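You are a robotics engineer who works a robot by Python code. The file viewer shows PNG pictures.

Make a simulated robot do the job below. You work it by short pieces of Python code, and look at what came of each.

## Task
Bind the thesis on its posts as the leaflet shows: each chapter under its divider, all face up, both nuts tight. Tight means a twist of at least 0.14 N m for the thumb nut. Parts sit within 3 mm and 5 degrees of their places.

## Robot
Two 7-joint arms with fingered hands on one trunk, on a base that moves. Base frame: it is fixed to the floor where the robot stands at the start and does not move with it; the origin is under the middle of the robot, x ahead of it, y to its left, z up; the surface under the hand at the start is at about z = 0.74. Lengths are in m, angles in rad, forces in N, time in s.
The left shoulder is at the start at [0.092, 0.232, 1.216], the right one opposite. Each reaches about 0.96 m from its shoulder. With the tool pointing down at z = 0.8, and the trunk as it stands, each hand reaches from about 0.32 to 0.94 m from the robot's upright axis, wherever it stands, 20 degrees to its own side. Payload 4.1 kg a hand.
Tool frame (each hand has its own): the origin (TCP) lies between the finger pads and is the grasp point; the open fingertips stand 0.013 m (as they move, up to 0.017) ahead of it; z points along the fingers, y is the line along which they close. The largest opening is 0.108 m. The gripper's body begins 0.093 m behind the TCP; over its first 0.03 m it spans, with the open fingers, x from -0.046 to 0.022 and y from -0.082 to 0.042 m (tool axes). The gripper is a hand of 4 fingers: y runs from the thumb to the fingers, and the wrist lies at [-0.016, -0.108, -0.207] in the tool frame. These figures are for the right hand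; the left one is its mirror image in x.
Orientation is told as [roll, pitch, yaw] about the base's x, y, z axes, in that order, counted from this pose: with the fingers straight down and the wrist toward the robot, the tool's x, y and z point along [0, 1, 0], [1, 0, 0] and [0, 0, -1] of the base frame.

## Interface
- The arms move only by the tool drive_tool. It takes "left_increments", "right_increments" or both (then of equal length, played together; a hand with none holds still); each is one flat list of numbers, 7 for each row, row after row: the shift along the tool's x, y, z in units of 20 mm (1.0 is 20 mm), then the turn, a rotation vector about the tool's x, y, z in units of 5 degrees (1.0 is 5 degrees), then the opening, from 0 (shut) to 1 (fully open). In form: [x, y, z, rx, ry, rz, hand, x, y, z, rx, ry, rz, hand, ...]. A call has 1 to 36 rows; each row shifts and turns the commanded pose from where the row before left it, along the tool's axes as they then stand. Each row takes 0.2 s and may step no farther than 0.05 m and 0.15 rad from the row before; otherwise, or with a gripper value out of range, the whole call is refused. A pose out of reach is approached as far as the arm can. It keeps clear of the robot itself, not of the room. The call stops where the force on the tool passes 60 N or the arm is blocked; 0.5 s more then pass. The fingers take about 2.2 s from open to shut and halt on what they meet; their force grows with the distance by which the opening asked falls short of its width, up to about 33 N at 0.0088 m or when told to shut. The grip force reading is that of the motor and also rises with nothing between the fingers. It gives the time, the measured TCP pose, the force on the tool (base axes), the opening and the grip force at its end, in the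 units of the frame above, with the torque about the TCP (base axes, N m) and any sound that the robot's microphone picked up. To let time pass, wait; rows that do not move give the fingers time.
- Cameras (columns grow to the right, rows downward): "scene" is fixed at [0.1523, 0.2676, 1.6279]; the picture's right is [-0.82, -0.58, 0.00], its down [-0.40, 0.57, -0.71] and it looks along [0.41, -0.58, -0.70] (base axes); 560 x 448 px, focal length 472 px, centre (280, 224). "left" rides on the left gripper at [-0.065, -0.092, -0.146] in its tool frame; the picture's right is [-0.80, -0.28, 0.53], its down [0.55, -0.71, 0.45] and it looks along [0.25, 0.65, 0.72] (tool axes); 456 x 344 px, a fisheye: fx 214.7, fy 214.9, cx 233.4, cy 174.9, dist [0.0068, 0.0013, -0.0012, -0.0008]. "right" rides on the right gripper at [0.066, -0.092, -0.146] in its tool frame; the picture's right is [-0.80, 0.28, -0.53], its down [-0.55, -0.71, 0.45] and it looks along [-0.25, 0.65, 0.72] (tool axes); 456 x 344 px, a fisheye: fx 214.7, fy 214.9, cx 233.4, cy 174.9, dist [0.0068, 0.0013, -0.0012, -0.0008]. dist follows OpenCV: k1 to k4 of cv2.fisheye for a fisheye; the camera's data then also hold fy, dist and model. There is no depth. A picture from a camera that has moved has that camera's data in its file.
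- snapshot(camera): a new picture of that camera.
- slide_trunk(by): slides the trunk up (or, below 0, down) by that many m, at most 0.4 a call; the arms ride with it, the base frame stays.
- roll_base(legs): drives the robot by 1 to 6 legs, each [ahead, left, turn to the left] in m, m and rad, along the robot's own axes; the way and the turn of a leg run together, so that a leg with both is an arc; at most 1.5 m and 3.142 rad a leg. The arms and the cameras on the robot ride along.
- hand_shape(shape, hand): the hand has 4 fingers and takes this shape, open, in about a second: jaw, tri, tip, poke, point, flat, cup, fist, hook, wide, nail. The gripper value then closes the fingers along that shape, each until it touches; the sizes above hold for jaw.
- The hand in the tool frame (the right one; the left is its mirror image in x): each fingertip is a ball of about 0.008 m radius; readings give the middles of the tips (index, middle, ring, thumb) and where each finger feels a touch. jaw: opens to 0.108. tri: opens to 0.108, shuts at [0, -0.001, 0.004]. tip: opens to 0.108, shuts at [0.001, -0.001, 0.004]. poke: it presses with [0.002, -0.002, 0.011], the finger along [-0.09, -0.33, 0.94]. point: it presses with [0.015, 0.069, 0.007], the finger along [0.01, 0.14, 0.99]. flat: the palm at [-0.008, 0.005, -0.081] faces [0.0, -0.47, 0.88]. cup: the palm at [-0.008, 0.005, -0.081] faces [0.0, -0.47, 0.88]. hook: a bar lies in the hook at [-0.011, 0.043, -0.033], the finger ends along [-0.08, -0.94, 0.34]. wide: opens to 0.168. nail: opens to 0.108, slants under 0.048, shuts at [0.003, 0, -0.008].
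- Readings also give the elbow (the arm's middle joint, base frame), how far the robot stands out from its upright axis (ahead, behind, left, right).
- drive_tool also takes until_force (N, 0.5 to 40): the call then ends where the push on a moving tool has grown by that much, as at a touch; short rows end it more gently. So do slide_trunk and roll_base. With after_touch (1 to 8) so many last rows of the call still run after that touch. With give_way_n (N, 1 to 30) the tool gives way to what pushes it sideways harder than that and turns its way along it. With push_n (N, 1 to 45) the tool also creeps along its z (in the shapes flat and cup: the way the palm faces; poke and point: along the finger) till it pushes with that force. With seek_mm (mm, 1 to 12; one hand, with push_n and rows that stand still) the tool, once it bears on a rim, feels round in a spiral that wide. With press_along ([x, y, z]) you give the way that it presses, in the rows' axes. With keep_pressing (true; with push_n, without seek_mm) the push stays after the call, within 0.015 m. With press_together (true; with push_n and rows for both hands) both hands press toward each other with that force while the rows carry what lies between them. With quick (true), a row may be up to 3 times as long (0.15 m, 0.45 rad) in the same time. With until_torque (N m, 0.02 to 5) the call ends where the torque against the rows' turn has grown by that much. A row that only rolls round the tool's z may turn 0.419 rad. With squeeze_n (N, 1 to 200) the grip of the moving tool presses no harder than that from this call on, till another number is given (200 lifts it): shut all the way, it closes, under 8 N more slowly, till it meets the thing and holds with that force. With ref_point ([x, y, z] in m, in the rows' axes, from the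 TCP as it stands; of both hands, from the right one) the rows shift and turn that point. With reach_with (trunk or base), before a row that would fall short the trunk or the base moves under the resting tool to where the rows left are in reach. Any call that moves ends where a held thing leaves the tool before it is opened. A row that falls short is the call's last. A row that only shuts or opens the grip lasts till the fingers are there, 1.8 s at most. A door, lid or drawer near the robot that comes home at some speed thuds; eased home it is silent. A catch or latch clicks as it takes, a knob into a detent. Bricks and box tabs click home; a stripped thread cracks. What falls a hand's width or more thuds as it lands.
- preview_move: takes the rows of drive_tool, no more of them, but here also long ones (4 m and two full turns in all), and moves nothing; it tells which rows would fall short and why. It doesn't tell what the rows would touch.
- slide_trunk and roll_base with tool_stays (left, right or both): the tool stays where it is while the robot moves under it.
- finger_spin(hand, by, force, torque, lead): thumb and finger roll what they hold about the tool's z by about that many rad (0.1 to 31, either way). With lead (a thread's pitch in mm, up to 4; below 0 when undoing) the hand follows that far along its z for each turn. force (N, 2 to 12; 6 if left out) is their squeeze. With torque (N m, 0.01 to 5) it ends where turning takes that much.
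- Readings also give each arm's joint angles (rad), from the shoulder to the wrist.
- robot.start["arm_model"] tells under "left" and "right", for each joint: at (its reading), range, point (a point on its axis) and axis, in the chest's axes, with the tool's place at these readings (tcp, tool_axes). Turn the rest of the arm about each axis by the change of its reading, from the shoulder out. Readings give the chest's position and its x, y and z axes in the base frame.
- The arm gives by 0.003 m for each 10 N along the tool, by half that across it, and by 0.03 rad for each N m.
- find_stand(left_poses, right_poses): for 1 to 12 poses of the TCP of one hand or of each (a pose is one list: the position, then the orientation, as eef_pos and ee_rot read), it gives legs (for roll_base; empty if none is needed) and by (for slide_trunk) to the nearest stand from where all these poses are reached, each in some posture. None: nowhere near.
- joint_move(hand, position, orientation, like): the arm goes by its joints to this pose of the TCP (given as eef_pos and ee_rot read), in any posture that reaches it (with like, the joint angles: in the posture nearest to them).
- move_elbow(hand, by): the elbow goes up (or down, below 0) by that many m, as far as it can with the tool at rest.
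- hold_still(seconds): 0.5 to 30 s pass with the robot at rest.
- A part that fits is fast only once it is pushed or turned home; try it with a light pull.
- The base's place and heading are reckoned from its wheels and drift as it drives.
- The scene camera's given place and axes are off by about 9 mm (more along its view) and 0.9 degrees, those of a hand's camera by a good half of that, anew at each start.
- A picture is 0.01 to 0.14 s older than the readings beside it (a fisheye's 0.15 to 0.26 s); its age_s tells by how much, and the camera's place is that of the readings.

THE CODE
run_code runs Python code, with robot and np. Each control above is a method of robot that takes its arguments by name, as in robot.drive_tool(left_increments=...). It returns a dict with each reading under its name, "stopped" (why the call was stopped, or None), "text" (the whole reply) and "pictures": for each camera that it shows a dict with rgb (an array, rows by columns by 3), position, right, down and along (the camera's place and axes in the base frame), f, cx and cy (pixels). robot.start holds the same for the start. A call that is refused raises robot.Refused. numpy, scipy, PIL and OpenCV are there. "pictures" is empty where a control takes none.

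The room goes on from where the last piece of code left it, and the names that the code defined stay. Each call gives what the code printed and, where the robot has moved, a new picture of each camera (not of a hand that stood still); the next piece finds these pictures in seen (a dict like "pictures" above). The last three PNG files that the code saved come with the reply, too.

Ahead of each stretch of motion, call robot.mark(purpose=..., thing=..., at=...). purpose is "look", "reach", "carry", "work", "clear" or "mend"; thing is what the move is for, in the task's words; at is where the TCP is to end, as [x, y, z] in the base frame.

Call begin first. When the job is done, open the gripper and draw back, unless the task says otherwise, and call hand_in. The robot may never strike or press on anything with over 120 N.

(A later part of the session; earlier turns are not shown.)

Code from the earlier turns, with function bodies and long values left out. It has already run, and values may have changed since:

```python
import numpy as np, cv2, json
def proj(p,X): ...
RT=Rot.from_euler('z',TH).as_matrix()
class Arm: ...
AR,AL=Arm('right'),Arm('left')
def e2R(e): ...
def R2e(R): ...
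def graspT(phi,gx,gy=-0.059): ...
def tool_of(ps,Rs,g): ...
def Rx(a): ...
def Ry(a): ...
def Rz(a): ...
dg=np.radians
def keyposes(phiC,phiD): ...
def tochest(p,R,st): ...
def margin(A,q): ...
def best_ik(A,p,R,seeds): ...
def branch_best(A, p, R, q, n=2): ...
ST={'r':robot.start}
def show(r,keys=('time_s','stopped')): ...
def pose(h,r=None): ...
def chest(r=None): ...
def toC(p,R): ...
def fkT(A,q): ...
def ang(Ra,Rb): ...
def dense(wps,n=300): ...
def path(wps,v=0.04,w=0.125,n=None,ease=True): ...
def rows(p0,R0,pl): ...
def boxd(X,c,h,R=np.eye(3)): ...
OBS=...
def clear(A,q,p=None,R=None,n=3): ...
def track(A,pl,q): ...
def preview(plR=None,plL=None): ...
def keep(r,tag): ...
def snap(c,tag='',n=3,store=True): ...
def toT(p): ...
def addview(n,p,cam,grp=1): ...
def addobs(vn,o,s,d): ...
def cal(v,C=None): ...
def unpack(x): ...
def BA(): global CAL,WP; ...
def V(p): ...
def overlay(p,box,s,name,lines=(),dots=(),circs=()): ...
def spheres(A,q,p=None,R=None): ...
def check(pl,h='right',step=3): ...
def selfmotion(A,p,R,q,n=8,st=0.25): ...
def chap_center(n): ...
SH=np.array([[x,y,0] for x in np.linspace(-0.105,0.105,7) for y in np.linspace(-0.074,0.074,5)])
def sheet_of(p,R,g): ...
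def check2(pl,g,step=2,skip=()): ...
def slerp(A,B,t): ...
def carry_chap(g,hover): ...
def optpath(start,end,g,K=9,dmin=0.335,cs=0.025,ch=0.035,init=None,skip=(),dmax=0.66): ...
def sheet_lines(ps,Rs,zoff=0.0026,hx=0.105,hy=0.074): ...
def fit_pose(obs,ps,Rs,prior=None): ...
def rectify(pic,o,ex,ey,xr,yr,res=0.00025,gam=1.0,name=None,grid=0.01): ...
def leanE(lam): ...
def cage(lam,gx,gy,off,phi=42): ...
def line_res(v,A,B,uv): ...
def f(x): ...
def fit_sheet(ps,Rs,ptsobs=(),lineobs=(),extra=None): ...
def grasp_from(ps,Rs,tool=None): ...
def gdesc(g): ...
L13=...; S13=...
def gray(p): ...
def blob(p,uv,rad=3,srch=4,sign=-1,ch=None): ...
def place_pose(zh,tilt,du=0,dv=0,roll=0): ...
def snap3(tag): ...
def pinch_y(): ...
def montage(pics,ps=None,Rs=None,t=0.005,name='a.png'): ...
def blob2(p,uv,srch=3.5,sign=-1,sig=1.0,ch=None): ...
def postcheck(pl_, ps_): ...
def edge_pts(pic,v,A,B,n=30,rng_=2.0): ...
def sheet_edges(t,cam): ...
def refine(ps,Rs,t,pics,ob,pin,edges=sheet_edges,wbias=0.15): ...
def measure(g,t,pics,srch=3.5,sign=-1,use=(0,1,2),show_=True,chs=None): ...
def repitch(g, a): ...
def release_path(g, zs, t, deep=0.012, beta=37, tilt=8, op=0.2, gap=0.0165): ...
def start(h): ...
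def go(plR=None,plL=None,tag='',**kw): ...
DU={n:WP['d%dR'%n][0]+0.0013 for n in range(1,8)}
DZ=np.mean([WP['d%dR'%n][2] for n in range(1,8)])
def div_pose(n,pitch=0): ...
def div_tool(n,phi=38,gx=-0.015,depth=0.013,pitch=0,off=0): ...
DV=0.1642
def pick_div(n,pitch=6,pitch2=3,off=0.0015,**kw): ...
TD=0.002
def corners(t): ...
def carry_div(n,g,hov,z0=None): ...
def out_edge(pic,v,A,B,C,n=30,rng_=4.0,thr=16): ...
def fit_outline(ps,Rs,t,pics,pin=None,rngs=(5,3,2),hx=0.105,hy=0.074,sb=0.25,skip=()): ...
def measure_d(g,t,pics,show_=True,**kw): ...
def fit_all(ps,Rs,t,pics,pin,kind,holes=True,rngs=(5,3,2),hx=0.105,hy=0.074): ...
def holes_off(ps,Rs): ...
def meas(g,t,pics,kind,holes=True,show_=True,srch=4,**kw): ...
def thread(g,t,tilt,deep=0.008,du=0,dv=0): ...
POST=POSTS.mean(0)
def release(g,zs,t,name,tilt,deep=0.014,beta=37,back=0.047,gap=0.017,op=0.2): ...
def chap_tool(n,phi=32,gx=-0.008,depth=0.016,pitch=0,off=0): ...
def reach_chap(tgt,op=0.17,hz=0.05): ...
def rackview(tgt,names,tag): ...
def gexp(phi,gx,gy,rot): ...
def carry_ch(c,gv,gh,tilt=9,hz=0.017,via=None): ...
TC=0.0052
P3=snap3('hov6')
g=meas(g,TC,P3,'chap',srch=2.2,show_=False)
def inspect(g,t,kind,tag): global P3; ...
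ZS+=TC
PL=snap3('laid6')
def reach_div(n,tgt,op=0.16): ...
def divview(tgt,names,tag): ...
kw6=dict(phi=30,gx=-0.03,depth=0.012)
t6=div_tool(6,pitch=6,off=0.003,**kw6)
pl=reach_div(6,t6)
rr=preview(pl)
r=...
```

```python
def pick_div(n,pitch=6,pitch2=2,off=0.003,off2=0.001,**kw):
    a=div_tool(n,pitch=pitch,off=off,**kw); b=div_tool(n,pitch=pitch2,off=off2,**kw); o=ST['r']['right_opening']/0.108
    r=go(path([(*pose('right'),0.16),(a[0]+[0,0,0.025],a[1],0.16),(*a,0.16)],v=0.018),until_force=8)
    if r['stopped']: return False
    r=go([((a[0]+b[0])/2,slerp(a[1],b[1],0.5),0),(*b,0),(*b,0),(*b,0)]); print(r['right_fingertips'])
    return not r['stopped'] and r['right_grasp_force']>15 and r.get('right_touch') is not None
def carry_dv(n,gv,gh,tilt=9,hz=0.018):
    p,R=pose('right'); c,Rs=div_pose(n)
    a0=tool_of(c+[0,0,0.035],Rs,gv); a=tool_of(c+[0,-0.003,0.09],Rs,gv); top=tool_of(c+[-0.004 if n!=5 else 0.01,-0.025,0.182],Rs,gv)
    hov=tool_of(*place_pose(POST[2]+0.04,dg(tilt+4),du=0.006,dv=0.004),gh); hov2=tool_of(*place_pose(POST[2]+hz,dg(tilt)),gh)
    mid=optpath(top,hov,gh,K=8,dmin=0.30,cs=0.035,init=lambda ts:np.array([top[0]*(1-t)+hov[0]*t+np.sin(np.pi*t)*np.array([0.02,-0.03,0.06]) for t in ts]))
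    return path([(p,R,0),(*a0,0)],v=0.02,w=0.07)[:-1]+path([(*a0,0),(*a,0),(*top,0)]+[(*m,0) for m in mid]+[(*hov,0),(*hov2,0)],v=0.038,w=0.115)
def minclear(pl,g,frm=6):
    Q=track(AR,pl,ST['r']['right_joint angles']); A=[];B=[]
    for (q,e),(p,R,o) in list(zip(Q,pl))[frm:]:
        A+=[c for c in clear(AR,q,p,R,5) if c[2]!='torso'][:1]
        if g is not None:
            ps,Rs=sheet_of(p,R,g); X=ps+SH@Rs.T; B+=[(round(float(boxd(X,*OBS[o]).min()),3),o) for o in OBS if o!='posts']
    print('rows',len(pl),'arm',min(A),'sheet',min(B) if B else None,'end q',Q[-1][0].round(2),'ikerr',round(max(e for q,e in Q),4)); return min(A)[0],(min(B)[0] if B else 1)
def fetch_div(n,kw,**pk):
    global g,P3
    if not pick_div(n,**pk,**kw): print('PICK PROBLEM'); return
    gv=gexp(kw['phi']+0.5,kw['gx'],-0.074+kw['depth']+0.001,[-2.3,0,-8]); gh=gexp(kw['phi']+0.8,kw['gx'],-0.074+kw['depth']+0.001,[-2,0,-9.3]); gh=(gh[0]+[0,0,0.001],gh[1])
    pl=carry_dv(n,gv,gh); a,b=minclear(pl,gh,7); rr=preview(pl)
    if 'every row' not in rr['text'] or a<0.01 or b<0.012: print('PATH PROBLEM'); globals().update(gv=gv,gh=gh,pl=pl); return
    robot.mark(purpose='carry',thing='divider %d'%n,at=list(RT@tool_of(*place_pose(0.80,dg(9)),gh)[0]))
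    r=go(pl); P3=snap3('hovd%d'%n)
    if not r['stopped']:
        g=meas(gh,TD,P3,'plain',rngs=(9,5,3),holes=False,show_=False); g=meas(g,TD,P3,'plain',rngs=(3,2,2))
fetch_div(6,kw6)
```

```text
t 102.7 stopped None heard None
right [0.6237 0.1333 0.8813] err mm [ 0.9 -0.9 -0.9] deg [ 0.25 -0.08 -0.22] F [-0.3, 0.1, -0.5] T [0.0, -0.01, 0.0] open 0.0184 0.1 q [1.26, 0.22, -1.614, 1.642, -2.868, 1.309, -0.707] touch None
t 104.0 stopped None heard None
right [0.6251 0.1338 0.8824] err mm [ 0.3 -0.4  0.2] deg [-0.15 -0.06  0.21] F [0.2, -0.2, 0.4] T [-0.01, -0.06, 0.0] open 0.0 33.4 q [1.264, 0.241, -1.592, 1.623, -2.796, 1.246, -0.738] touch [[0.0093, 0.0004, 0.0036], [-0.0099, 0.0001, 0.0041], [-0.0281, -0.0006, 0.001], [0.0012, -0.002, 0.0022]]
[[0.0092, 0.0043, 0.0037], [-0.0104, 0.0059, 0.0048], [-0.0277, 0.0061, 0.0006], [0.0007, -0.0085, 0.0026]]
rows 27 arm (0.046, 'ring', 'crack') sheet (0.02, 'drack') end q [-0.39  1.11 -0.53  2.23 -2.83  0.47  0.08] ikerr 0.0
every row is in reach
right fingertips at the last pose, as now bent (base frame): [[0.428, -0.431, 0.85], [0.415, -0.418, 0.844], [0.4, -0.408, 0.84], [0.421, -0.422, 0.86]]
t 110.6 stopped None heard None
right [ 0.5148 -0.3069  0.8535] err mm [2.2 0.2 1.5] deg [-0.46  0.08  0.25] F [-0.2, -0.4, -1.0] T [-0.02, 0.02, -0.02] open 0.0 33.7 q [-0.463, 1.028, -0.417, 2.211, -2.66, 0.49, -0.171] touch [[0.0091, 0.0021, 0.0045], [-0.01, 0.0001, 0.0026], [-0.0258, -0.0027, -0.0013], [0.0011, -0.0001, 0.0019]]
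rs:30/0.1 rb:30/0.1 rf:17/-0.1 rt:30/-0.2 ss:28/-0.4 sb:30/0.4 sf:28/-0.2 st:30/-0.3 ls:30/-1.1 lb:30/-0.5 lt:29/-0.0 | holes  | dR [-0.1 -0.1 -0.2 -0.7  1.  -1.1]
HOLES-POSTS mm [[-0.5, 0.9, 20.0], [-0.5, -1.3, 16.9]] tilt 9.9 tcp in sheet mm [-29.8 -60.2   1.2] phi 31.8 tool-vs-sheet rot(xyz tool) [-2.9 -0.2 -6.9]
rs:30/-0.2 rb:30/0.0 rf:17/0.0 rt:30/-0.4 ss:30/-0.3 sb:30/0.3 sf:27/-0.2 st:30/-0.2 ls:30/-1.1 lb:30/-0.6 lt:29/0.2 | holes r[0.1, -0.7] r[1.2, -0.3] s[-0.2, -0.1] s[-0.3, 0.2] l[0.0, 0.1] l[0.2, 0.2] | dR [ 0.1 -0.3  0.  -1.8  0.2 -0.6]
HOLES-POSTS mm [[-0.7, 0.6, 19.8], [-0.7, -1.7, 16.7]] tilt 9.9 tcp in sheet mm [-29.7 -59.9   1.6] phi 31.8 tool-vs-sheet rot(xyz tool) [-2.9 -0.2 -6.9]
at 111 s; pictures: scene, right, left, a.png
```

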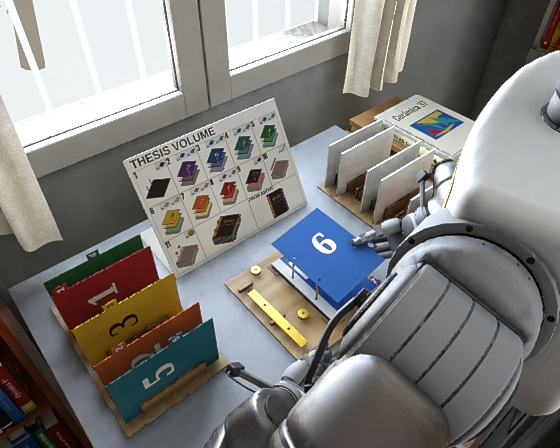

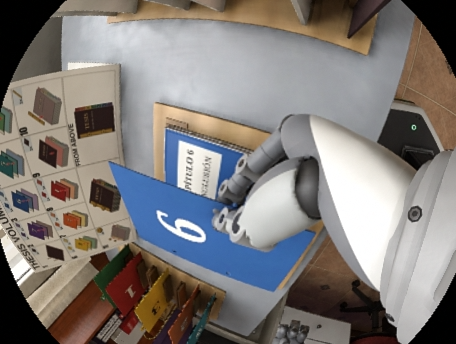

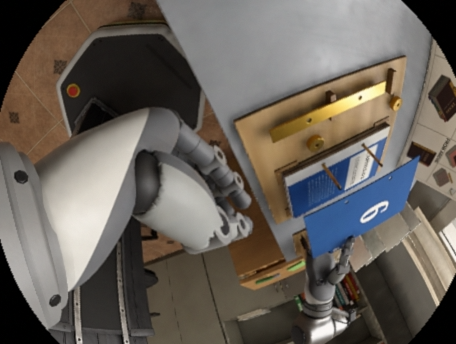

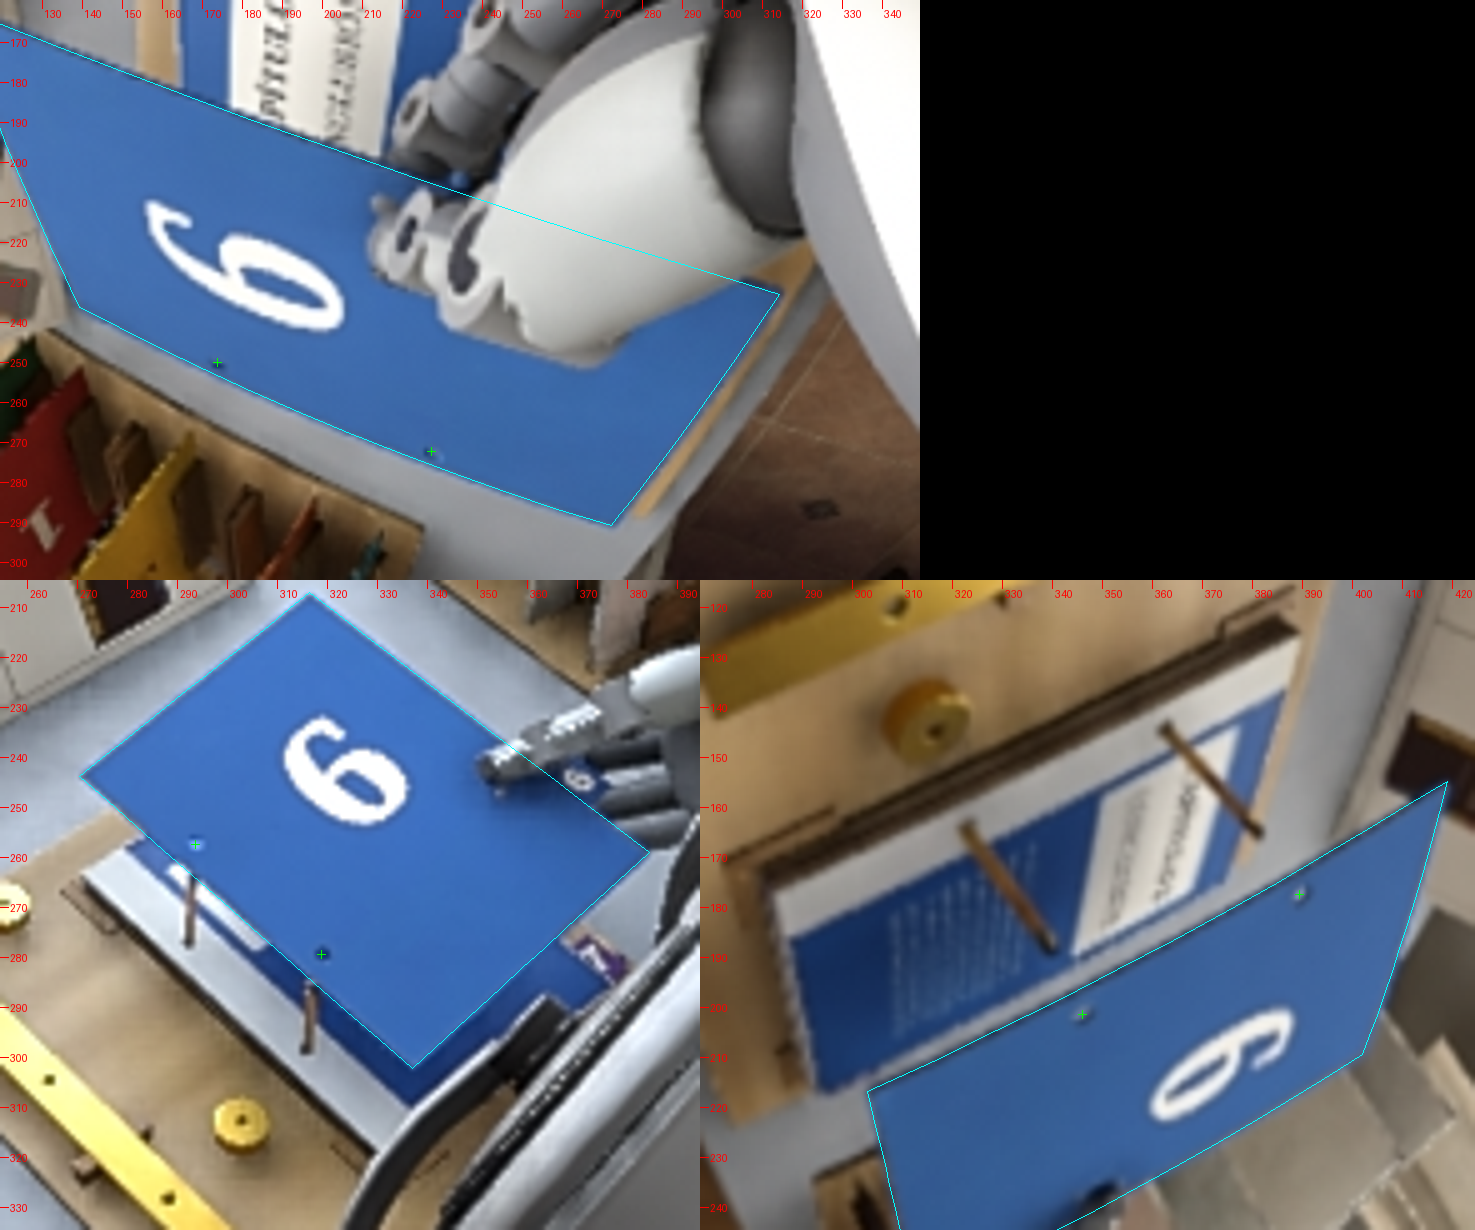

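```python
r=thread(g,TD,9,deep=0.010); g2=inspect(g,TD,'plain','ind6')
```

```text
t 112.3 stopped None heard None
right [ 0.5117 -0.3059  0.8255] err mm [-1.2 -0.   0. ] deg [ 0.08 -0.16 -0.21] F [0.0, -0.3, -0.7] T [-0.02, 0.04, 0.01] open 0.0 33.3 q [-0.482, 0.939, -0.405, 2.122, -2.574, 0.469, -0.297] touch [[0.01, 0.0018, 0.004], [-0.0082, 0.0003, 0.0033], [-0.0267, -0.002, -0.001], [0.0007, -0.0013, 0.0021]]
rs:29/0.1 rb:30/0.0 rf:17/-0.1 rt:30/-0.2 ss:29/-0.6 sb:30/0.2 sf:28/0.1 st:30/0.0 ls:30/-0.9 lb:30/-1.0 lt:30/0.2 | holes  | dR [-0.2 -0.  -0.4 -1.4  2.5  1.2]
HOLES-POSTS mm [[1.1, 0.6, -7.5], [1.0, 1.1, -8.3]] tilt 9.1 tcp in sheet mm [-31.  -60.9   0.4] phi 31.6 tool-vs-sheet rot(xyz tool) [-2.9 -0.2 -6.5]
at 112 s; pictures: scene, right, a.png
```

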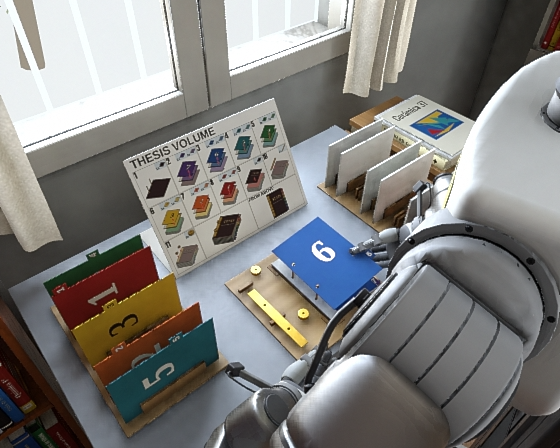

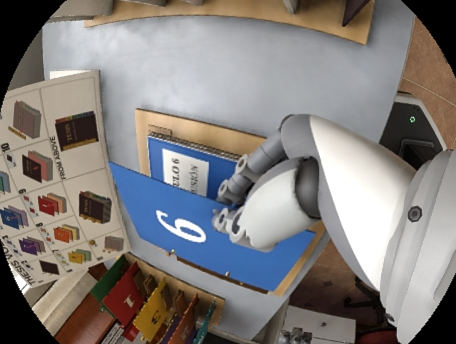

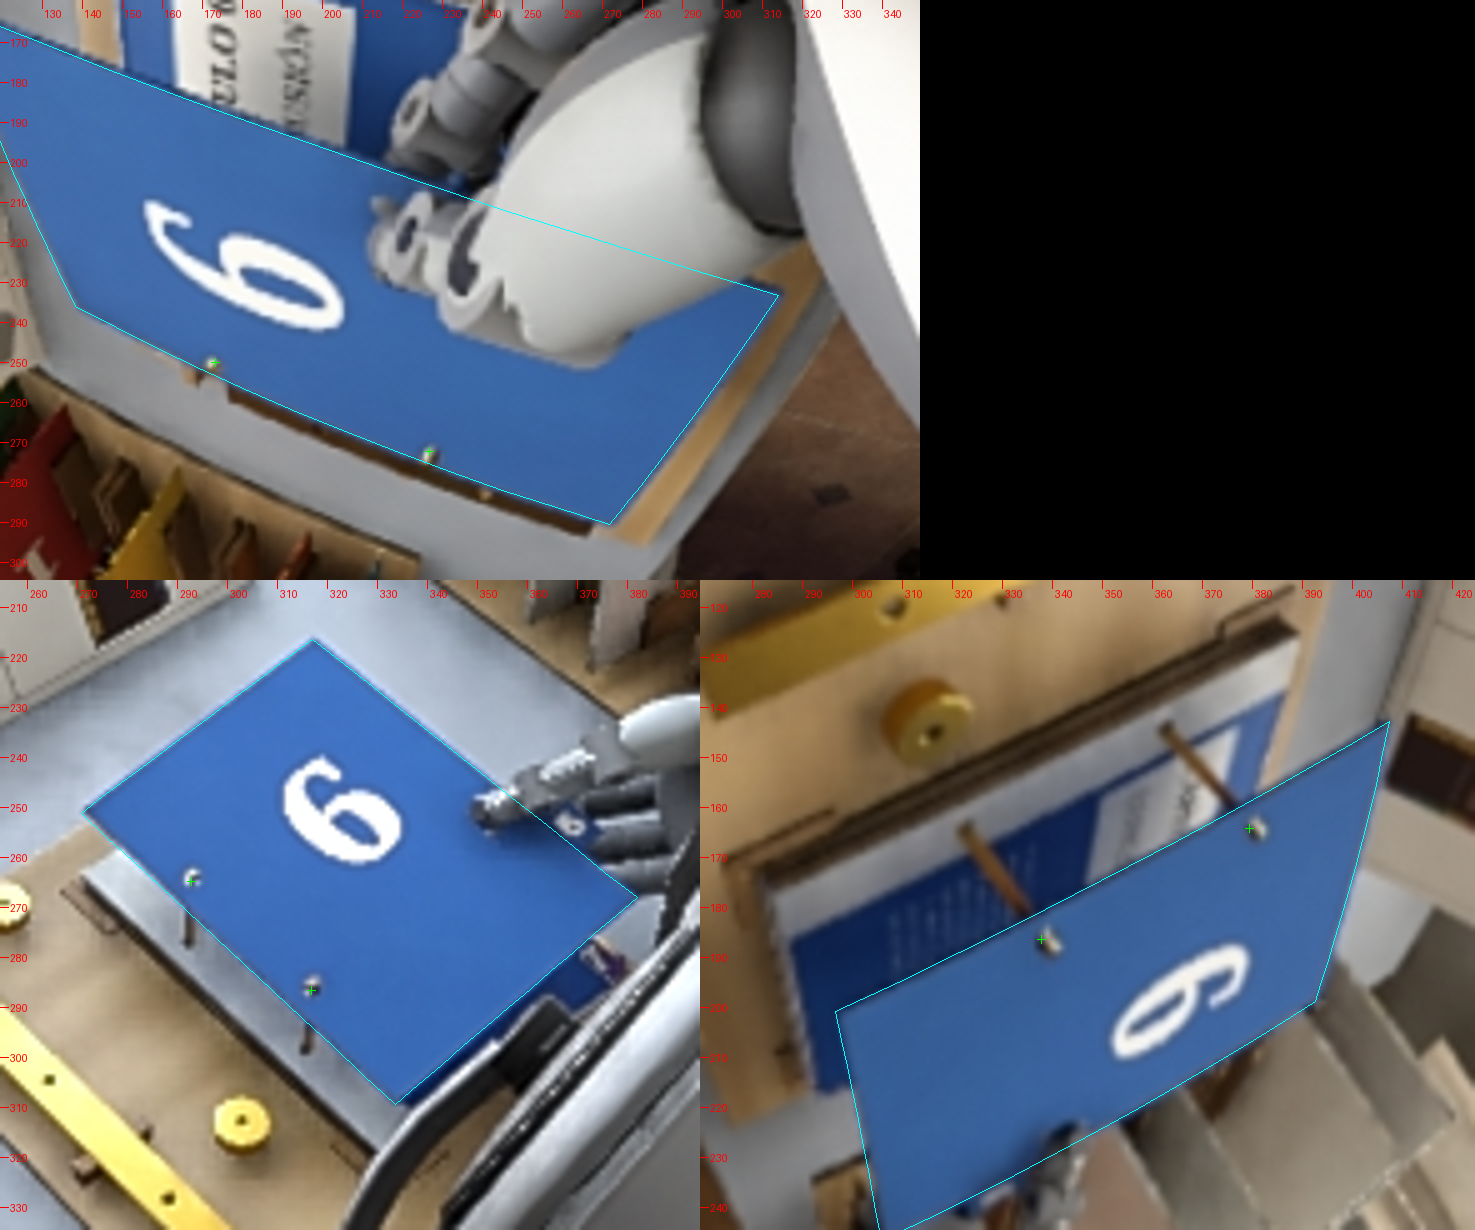

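```python
r=release(g,ZS,TD,'divider 6',9,back=0.05); ZS+=TD
PL=snap3('laidd6'); montage(PL,*place_pose(ZS-TD/2,0),TD,name='b.png')
kwF=dict(phi=34,gx=-0.006,depth=0.018); tF=chap_tool('F',off=-0.001,**kwF)
pl=reach_chap(tF,op=0.18); a,b=minclear(pl,None,1); rr=preview(pl)
q_,e=AR.ik(*toC(*tF),track(AR,pl,ST['r']['right_joint angles'])[-1][0]); print(q_,[c for c in clear(AR,q_,*tF,20) if c[2]!='crack'][:2])
if 'every row' in rr['text'] and a>0.015:
    robot.mark(purpose='reach',thing='chapter 5',at=list(RT@tF[0])); r=go(pl); Rd=rackview(tF,'CDFG','hov5')
```

```text
t 114.9 stopped None heard None
right [ 0.5192 -0.3008  0.7984] err mm [0.3 0.5 1.6] deg [0.22 0.03 0.01] F [0.3, 0.1, -0.4] T [0.01, 0.01, 0.03] open 0.0225 0.1 q [-0.243, 0.84, -0.405, 2.155, -2.477, 1.23, -0.157] touch None
t 116.5 stopped None heard None
right [ 0.5197 -0.356   0.8171] err mm [ 0.9 -1.8  0.3] deg [0.28 0.02 0.  ] F [0.0, 0.0, 0.3] T [-0.02, 0.02, 0.0] open 0.0225 0.1 q [-0.332, 0.988, -0.318, 2.168, -2.342, 1.127, -0.208] touch None
rows 16 arm (0.031, 'pipR', 'crack') sheet None end q [ 0.91  1.08 -1.24  1.04 -1.78  1.98  0.59] ikerr 0.0
every row is in reach
right fingertips at the last pose, as now bent (base frame): [[0.541, -0.747, 0.928], [0.545, -0.733, 0.917], [0.548, -0.716, 0.911], [0.58, -0.749, 0.923]]
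[ 0.8719  1.0018 -1.2575  0.9237 -1.8108  1.9084  0.5561] [(0.04, 'wrist', 'leaf'), (0.087, 'fore3', 'leaf')]
t 120.3 stopped None heard None
right [ 0.7305 -0.5779  0.9251] err mm [ 0.5  1.4 -1.1] deg [-0.26  0.12 -0.21] F [-0.6, 0.1, 0.7] T [0.03, -0.01, 0.0] open 0.0193 0.0 q [0.956, 1.108, -1.344, 1.073, -1.702, 1.941, 0.623] touch None
at 120 s; pictures: scene, right, b.png, a.png
```

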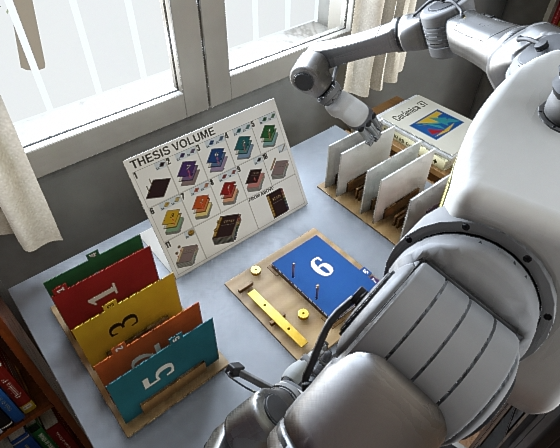

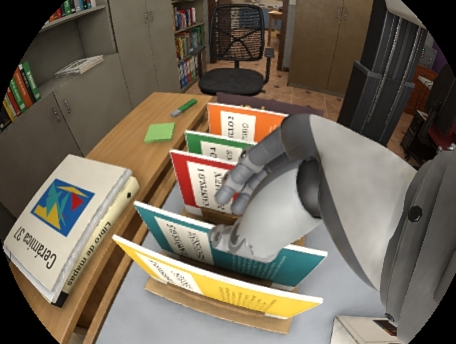

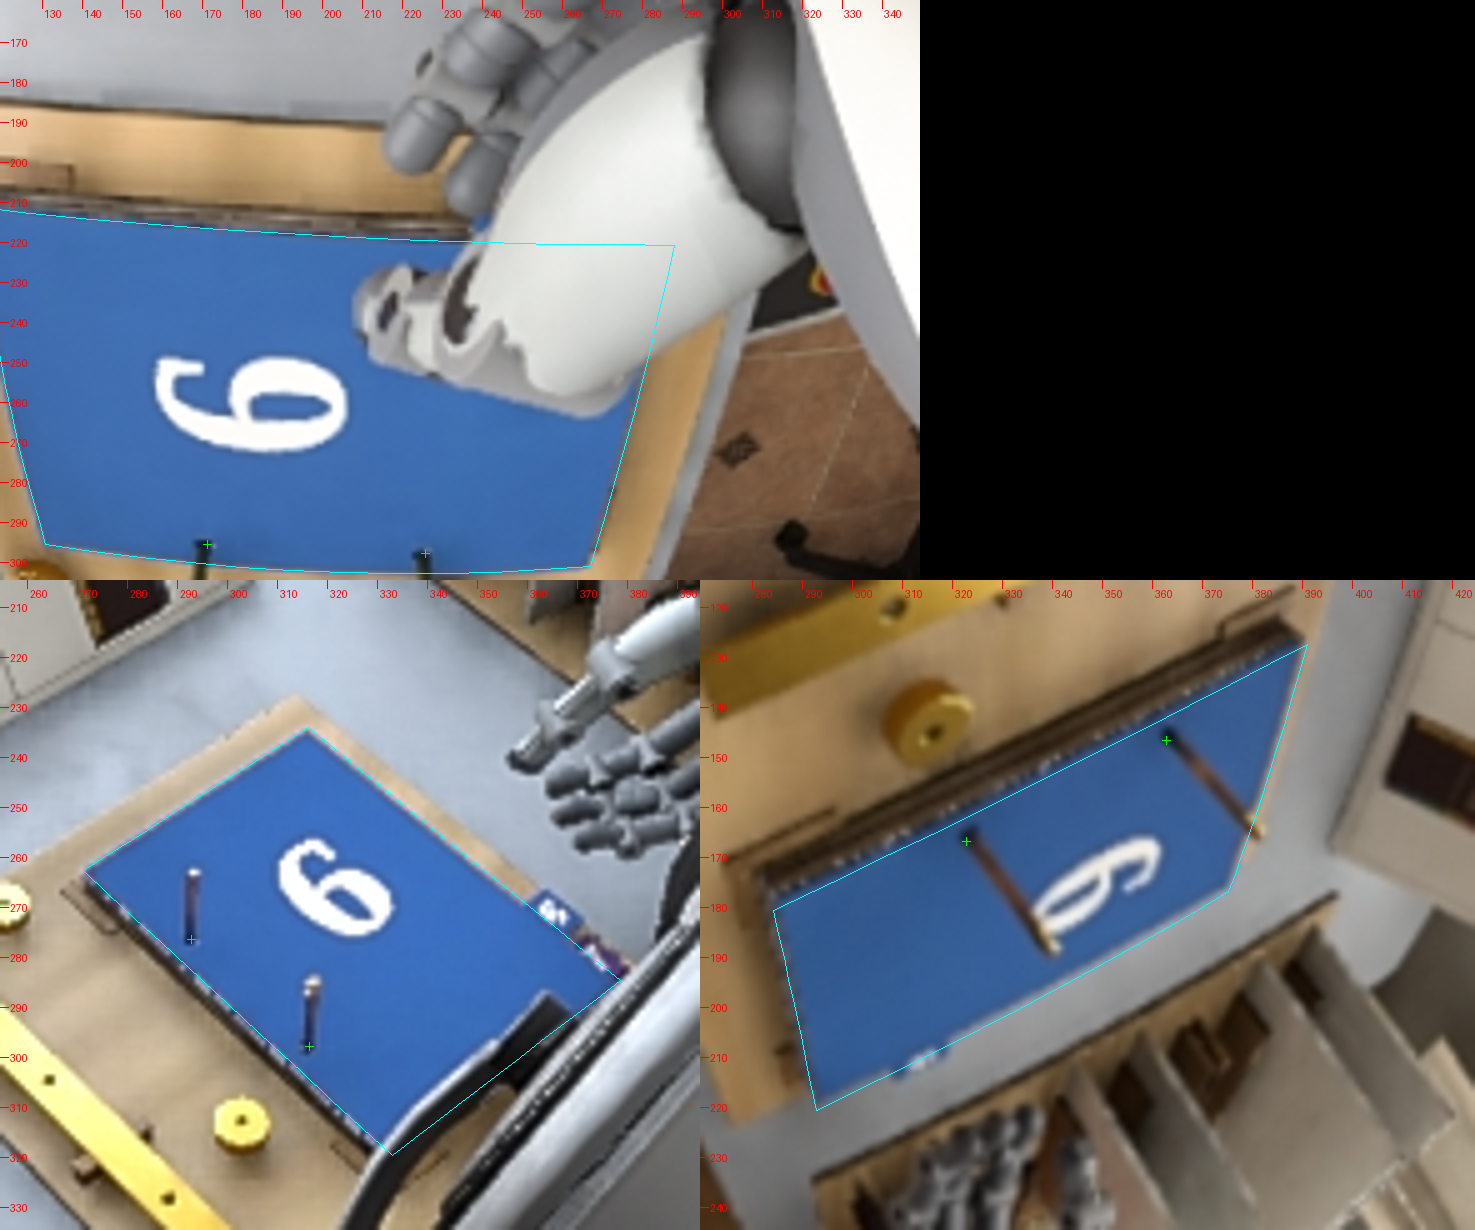

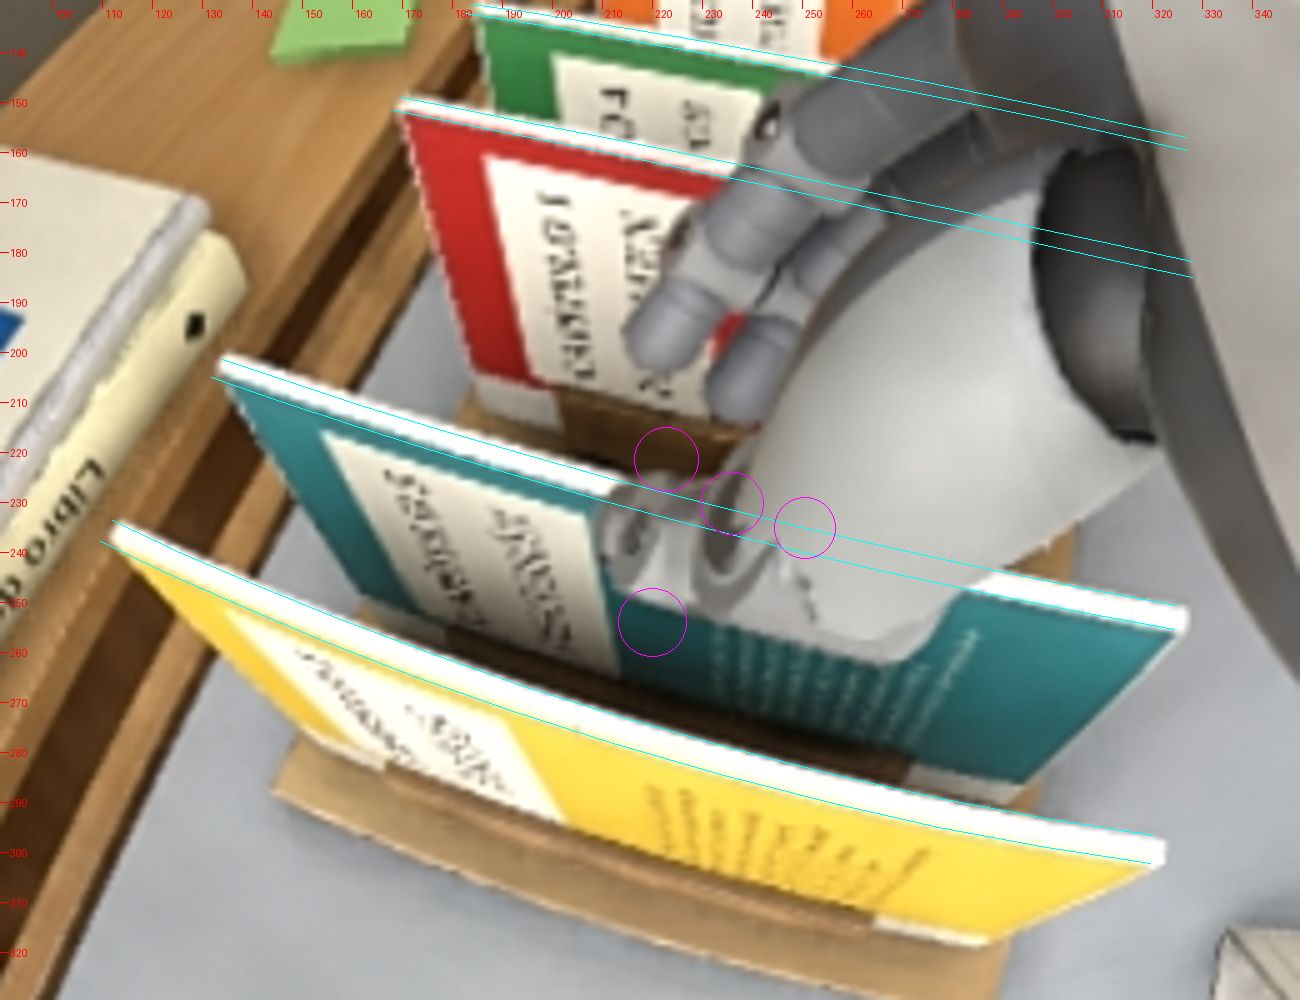

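```python
import inspect as _insp, types
names=[k for k,v in globals().items() if isinstance(v,types.FunctionType)]
print(names)
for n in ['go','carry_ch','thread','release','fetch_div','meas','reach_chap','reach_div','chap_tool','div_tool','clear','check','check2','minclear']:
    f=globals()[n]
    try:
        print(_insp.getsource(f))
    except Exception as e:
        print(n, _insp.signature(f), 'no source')
print(pose('right'), ZS, TC, TD)
```

```text
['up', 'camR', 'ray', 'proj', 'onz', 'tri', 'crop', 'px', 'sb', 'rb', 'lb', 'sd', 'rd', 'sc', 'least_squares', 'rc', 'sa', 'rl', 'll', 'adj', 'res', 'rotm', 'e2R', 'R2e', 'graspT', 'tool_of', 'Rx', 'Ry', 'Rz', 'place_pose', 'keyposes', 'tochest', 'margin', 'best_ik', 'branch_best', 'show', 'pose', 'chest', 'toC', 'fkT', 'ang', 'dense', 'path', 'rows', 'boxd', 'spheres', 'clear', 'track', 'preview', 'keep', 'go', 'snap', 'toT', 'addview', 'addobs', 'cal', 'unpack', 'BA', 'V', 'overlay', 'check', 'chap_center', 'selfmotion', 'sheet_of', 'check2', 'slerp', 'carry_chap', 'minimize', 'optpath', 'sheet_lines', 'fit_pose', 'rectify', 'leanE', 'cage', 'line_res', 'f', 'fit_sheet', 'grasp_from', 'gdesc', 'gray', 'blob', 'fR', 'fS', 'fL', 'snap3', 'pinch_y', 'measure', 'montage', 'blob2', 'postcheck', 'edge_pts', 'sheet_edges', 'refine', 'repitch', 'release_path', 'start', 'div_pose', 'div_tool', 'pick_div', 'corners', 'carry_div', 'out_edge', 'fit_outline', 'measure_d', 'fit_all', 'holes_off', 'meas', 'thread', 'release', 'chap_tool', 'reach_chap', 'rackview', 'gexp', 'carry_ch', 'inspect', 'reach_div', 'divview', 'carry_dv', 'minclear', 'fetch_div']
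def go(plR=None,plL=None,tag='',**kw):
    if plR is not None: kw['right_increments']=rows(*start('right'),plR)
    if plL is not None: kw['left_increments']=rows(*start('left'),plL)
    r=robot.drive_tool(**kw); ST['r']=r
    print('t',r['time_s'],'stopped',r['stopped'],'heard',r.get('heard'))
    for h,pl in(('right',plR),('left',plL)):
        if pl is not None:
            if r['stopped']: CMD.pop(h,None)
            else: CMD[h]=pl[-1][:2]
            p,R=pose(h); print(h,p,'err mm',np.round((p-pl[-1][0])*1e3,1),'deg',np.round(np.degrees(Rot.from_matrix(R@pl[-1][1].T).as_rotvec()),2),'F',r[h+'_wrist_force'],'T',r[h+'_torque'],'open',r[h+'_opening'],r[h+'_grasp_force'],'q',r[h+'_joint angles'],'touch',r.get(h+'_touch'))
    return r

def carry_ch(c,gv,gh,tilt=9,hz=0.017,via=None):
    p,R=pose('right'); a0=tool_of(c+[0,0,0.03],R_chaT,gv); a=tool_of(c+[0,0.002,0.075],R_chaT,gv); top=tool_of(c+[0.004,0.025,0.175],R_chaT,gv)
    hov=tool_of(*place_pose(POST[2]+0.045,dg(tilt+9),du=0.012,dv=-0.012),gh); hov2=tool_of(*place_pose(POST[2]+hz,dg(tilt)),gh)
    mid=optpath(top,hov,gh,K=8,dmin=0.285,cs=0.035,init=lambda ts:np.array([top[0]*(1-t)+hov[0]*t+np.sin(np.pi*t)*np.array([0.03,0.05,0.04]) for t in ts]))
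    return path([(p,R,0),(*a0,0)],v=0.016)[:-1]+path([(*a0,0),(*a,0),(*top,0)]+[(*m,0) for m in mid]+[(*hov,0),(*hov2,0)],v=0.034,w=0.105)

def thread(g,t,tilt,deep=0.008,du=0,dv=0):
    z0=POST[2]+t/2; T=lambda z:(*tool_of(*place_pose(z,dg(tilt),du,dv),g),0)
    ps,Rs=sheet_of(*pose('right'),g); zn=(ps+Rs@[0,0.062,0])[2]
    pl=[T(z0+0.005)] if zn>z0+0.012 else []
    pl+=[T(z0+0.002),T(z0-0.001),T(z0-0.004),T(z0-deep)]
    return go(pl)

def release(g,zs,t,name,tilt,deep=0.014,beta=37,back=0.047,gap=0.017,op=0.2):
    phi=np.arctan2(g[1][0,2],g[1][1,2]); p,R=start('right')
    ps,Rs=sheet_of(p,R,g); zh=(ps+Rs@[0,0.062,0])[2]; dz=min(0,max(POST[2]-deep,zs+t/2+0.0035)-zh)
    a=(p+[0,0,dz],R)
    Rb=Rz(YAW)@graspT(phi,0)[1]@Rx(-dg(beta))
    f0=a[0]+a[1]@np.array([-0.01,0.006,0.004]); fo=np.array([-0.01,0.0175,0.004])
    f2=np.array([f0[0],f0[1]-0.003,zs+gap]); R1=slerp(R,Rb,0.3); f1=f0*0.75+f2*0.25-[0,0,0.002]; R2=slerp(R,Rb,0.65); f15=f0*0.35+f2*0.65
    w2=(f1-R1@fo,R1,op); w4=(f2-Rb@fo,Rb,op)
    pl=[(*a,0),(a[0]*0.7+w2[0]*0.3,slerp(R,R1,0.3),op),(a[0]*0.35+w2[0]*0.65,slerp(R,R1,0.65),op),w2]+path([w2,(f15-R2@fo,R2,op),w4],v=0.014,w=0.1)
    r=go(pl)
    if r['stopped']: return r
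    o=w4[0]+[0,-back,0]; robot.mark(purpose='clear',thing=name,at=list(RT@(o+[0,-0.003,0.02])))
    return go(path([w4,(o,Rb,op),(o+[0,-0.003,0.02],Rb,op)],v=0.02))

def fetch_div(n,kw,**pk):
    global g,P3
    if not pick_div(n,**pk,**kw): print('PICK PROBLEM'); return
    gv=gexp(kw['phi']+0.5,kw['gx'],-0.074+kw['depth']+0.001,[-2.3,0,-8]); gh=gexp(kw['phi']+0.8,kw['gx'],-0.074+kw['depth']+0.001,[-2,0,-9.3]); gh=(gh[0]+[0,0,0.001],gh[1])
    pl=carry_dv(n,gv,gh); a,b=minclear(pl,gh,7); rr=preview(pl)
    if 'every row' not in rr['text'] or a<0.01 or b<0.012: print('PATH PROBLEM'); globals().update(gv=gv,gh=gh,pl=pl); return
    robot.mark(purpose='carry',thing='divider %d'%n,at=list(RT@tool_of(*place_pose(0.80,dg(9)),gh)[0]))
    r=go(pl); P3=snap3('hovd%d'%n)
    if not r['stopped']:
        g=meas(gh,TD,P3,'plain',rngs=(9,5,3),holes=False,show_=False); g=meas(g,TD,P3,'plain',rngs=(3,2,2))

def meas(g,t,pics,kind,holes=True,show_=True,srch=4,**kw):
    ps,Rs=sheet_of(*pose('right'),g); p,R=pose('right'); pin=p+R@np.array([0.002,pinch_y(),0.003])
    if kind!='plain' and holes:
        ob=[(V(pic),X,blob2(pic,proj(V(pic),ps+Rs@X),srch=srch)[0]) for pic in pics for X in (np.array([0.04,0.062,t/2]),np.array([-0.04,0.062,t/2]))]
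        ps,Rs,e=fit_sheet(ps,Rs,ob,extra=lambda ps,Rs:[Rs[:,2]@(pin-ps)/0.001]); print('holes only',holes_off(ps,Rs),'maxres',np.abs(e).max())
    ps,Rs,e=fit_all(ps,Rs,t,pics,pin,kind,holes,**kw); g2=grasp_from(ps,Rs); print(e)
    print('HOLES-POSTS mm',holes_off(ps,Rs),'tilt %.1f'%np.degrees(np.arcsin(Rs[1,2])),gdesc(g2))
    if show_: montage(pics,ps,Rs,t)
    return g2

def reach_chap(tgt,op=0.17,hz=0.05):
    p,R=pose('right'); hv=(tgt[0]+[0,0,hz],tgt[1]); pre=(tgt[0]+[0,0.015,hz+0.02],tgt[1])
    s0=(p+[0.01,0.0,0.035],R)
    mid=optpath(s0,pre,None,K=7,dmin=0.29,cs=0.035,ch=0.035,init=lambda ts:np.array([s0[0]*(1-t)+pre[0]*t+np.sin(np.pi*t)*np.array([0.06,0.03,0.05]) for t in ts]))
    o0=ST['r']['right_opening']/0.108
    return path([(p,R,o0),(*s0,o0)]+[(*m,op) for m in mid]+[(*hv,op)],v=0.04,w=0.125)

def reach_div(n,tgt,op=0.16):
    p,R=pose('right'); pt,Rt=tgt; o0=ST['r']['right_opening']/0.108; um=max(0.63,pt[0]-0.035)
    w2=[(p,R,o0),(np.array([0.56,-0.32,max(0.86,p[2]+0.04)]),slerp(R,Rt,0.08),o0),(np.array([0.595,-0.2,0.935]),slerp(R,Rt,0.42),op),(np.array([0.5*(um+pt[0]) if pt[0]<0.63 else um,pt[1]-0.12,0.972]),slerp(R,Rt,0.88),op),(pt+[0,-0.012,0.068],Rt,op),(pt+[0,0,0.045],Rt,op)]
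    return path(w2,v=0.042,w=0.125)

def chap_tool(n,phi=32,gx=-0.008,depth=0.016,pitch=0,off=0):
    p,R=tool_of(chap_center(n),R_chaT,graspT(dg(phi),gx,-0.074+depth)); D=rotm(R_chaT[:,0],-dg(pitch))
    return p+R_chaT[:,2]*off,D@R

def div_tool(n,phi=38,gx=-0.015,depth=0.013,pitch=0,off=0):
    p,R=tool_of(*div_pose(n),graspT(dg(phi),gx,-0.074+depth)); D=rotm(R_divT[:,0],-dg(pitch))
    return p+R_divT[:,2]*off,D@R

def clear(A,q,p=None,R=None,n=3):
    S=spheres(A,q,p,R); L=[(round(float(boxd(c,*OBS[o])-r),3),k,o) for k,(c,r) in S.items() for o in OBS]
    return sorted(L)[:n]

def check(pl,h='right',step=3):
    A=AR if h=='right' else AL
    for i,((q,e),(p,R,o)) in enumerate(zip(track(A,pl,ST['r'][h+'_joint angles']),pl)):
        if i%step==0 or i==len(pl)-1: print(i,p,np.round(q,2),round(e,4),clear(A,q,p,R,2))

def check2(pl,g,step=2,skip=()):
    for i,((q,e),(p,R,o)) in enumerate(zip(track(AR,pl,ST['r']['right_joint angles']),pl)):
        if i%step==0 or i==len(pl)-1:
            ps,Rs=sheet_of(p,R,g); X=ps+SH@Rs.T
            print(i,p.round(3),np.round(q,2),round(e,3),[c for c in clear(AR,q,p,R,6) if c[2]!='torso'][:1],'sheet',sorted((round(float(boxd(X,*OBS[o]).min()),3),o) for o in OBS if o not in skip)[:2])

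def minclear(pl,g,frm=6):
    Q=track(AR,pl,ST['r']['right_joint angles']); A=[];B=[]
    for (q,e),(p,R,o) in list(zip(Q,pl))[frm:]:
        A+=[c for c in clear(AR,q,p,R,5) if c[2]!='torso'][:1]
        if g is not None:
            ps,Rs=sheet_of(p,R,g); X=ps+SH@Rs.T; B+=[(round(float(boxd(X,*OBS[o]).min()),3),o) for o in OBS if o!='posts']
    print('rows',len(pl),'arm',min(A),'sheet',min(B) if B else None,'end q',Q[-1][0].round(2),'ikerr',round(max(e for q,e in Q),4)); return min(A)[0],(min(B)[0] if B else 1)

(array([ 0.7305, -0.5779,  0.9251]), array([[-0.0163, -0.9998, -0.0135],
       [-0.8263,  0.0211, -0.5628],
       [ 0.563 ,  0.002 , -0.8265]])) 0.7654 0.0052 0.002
at 120 s; pictures: none, as the robot has not moved
```

```python
o=ST['r']['right_opening']/0.108; print(o,tF[0])
r=go(path([(*pose('right'),0.17),(tF[0]+[0,0,0.025],tF[1],0.17),(*tF,0.17)],v=0.018),until_force=8)
if not r['stopped']:
    r=go([(*tF,0)]*4); print(r['right_fingertips'])
```

```text
0.17870370370370373 [ 0.7301 -0.5793  0.8762]
t 122.7 stopped None heard None
right [ 0.7293 -0.5782  0.8762] err mm [-0.8  1.1 -0. ] deg [-0.03  0.06 -0.09] F [0.6, 0.1, -0.9] T [0.02, 0.02, -0.04] open 0.0185 0.1 q [0.922, 1.026, -1.389, 0.956, -1.71, 1.857, 0.59] touch None
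t 124.0 stopped None heard None
right [ 0.73   -0.5791  0.875 ] err mm [-0.   0.2 -1.2] deg [-0.03  0.17  0.02] F [-1.1, -0.9, 0.1] T [0.08, 0.1, 0.16] open 0.0029 33.1 q [0.922, 1.026, -1.389, 0.955, -1.712, 1.857, 0.585] touch [[0.0057, 0.0008, 0.0035], [-0.0098, 0.0011, 0.0039], [-0.0258, 0.0011, 0.0005], [0.0007, -0.0037, 0.0016]]
[[0.006, 0.0059, 0.0028], [-0.0108, 0.0062, 0.0037], [-0.027, 0.0056, 0.0011], [0.001, -0.0089, 0.0021]]
at 124 s; pictures: scene, right, left
```

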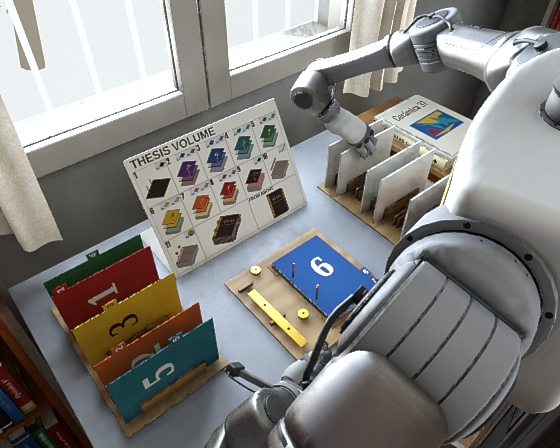

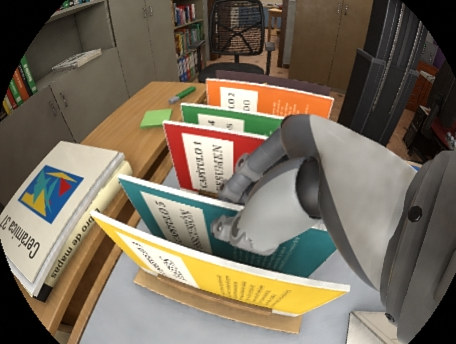

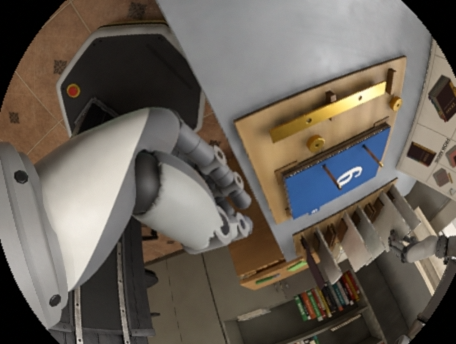

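```python
gv=gexp(34,-0.006,-0.074+0.019,[-0.3,0,-4]); gh=gexp(34,-0.006,-0.075+0.019,[1.5,0,-3.5])
pl=carry_ch(chap_center('F'),gv,gh); a,b=minclear(pl,gh,8); rr=preview(pl); check2(pl,gh,3)
```

```text
rows 30 arm (0.038, 'ring', 'crack') sheet (0.03, 'crack') end q [-0.3   1.12 -0.59  2.17 -2.82  0.4   0.22] ikerr 0.0
every row is in reach
right fingertips at the last pose, as now bent (base frame): [[0.449, -0.432, 0.845], [0.439, -0.42, 0.843], [0.425, -0.409, 0.84], [0.444, -0.427, 0.859]]
0 [ 0.73  -0.579  0.88 ] [ 0.94  1.02 -1.41  0.94 -1.7   1.86  0.57] 0.0 [(-0.015, 'pipR', 'crack')] sheet [(-0.054, 'crack'), (0.007, 'table')]
3 [ 0.731 -0.579  0.919] [ 1.01  1.08 -1.48  1.03 -1.66  1.9   0.55] 0.0 [(0.025, 'pipR', 'crack')] sheet [(-0.054, 'crack'), (0.045, 'table')]
6 [ 0.733 -0.568  1.011] [ 1.17  1.19 -1.55  1.19 -1.56  2.    0.6 ] 0.0 [(0.087, 'fore3', 'wall')] sheet [(-0.016, 'crack'), (0.114, 'leaf')]
9 [ 0.731 -0.533  1.064] [ 1.35  1.28 -1.65  1.44 -1.51  1.93  0.68] 0.0 [(0.115, 'fore3', 'wall')] sheet [(0.033, 'crack'), (0.122, 'leaf')]
12 [ 0.723 -0.497  1.067] [ 1.39  1.37 -1.63  1.74 -1.6   1.75  0.74] 0.0 [(0.164, 'pipR', 'crack')] sheet [(0.036, 'crack'), (0.121, 'leaf')]
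15 [ 0.708 -0.46   1.05 ] [ 1.37  1.45 -1.6   1.99 -1.75  1.54  0.77] 0.0 [(0.144, 'pipR', 'crack')] sheet [(0.03, 'crack'), (0.092, 'leaf')]
18 [ 0.681 -0.421  1.015] [ 1.26  1.5  -1.58  2.2  -1.97  1.3   0.81] 0.0 [(0.107, 'pipM', 'crack')] sheet [(0.039, 'leaf'), (0.044, 'crack')]
21 [ 0.643 -0.382  0.971] [ 1.08  1.5  -1.57  2.36 -2.33  1.08  0.9 ] 0.0 [(0.074, 'pipI', 'crack')] sheet [(0.05, 'leaf'), (0.071, 'crack')]
24 [ 0.595 -0.343  0.929] [ 0.79  1.46 -1.52  2.46 -2.82  0.94  0.99] 0.0 [(0.063, 'knI', 'crack')] sheet [(0.069, 'posts'), (0.09, 'leaf')]
27 [ 0.544 -0.307  0.886] [-0.21  1.22 -0.61  2.33 -2.85  0.63  0.33] 0.0 [(0.062, 'palm', 'crack')] sheet [(0.036, 'posts'), (0.058, 'lhand')]
29 [ 0.537 -0.302  0.849] [-0.3   1.12 -0.59  2.17 -2.82  0.4   0.22] 0.0 [(0.038, 'ring', 'crack')] sheet [(0.017, 'posts'), (0.047, 'lhand')]
at 124 s; pictures: scene
```

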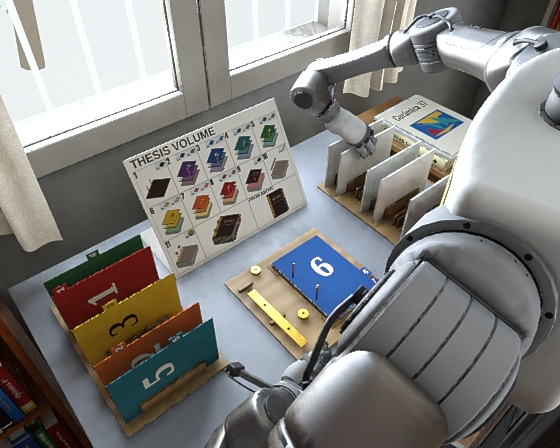

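```python
robot.mark(purpose='carry',thing='chapter 5',at=list(RT@tool_of(*place_pose(0.80,dg(9)),gh)[0]))
r=go(pl); P3=snap3('hovc5')
if not r['stopped']:
    g=meas(gh,TC,P3,'chap',srch=4,show_=False); g=meas(g,TC,P3,'chap',srch=2.2)
```

```text
t 130.7 stopped None heard None
right [ 0.5363 -0.3021  0.8503] err mm [-0.3  0.2  1. ] deg [-0.27 -0.14  0.37] F [0.6, -0.2, -1.0] T [-0.05, -0.02, 0.03] open 0.0002 33.3 q [-0.298, 1.122, -0.592, 2.182, -2.827, 0.405, 0.223] touch [[0.0091, 0.002, 0.0037], [-0.0088, -0.0001, 0.0043], [-0.0272, -0.0021, 0.0003], [0.0005, -0.0039, 0.0021]]
holes only [[-1.5, -5.9, 16.8], [-1.5, -6.1, 19.3]] maxres 3.1
r0:23/-1.8 r1:29/0.4 r3:13/-3.6 s0:30/-0.8 s1:30/0.4 s2:30/0.9 l0:30/-1.5 l1:29/1.2 | holes r[0.1, 0.1] r[-0.1, -0.3] s[0.2, 0.4] s[-0.1, 0.0] l[0.1, 0.1] | dR [ -0.2  -0.3   0.3  -1.5 -12.4   0.6]
HOLES-POSTS mm [[-4.6, -4.3, 15.4], [-4.6, -7.2, 18.3]] tilt 4.9 tcp in sheet mm [ -6.4 -49.7  10. ] phi 35.9 tool-vs-sheet rot(xyz tool) [-0.9 -0.1 -7.6]
holes only [[-4.9, -2.9, 16.5], [-4.9, -6.5, 18.8]] maxres 1.8
r1:21/1.3 r3:13/-1.4 s0:30/-0.8 s1:30/0.0 s2:30/0.8 l0:29/-0.7 l1:30/1.1 | holes r[-0.0, 0.0] s[0.1, 0.3] s[-0.0, -0.0] l[0.6, 0.8] | dR [-0.1 -0.2 -0.1 -0.7 -0.3 -0.3]
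HOLES-POSTS mm [[-5.5, -3.2, 17.4], [-5.5, -6.2, 20.1]] tilt 5.4 tcp in sheet mm [ -5.6 -50.7   7.2] phi 36.0 tool-vs-sheet rot(xyz tool) [-0.7 -0.  -7.3]
at 131 s; pictures: scene, right, a.png
```

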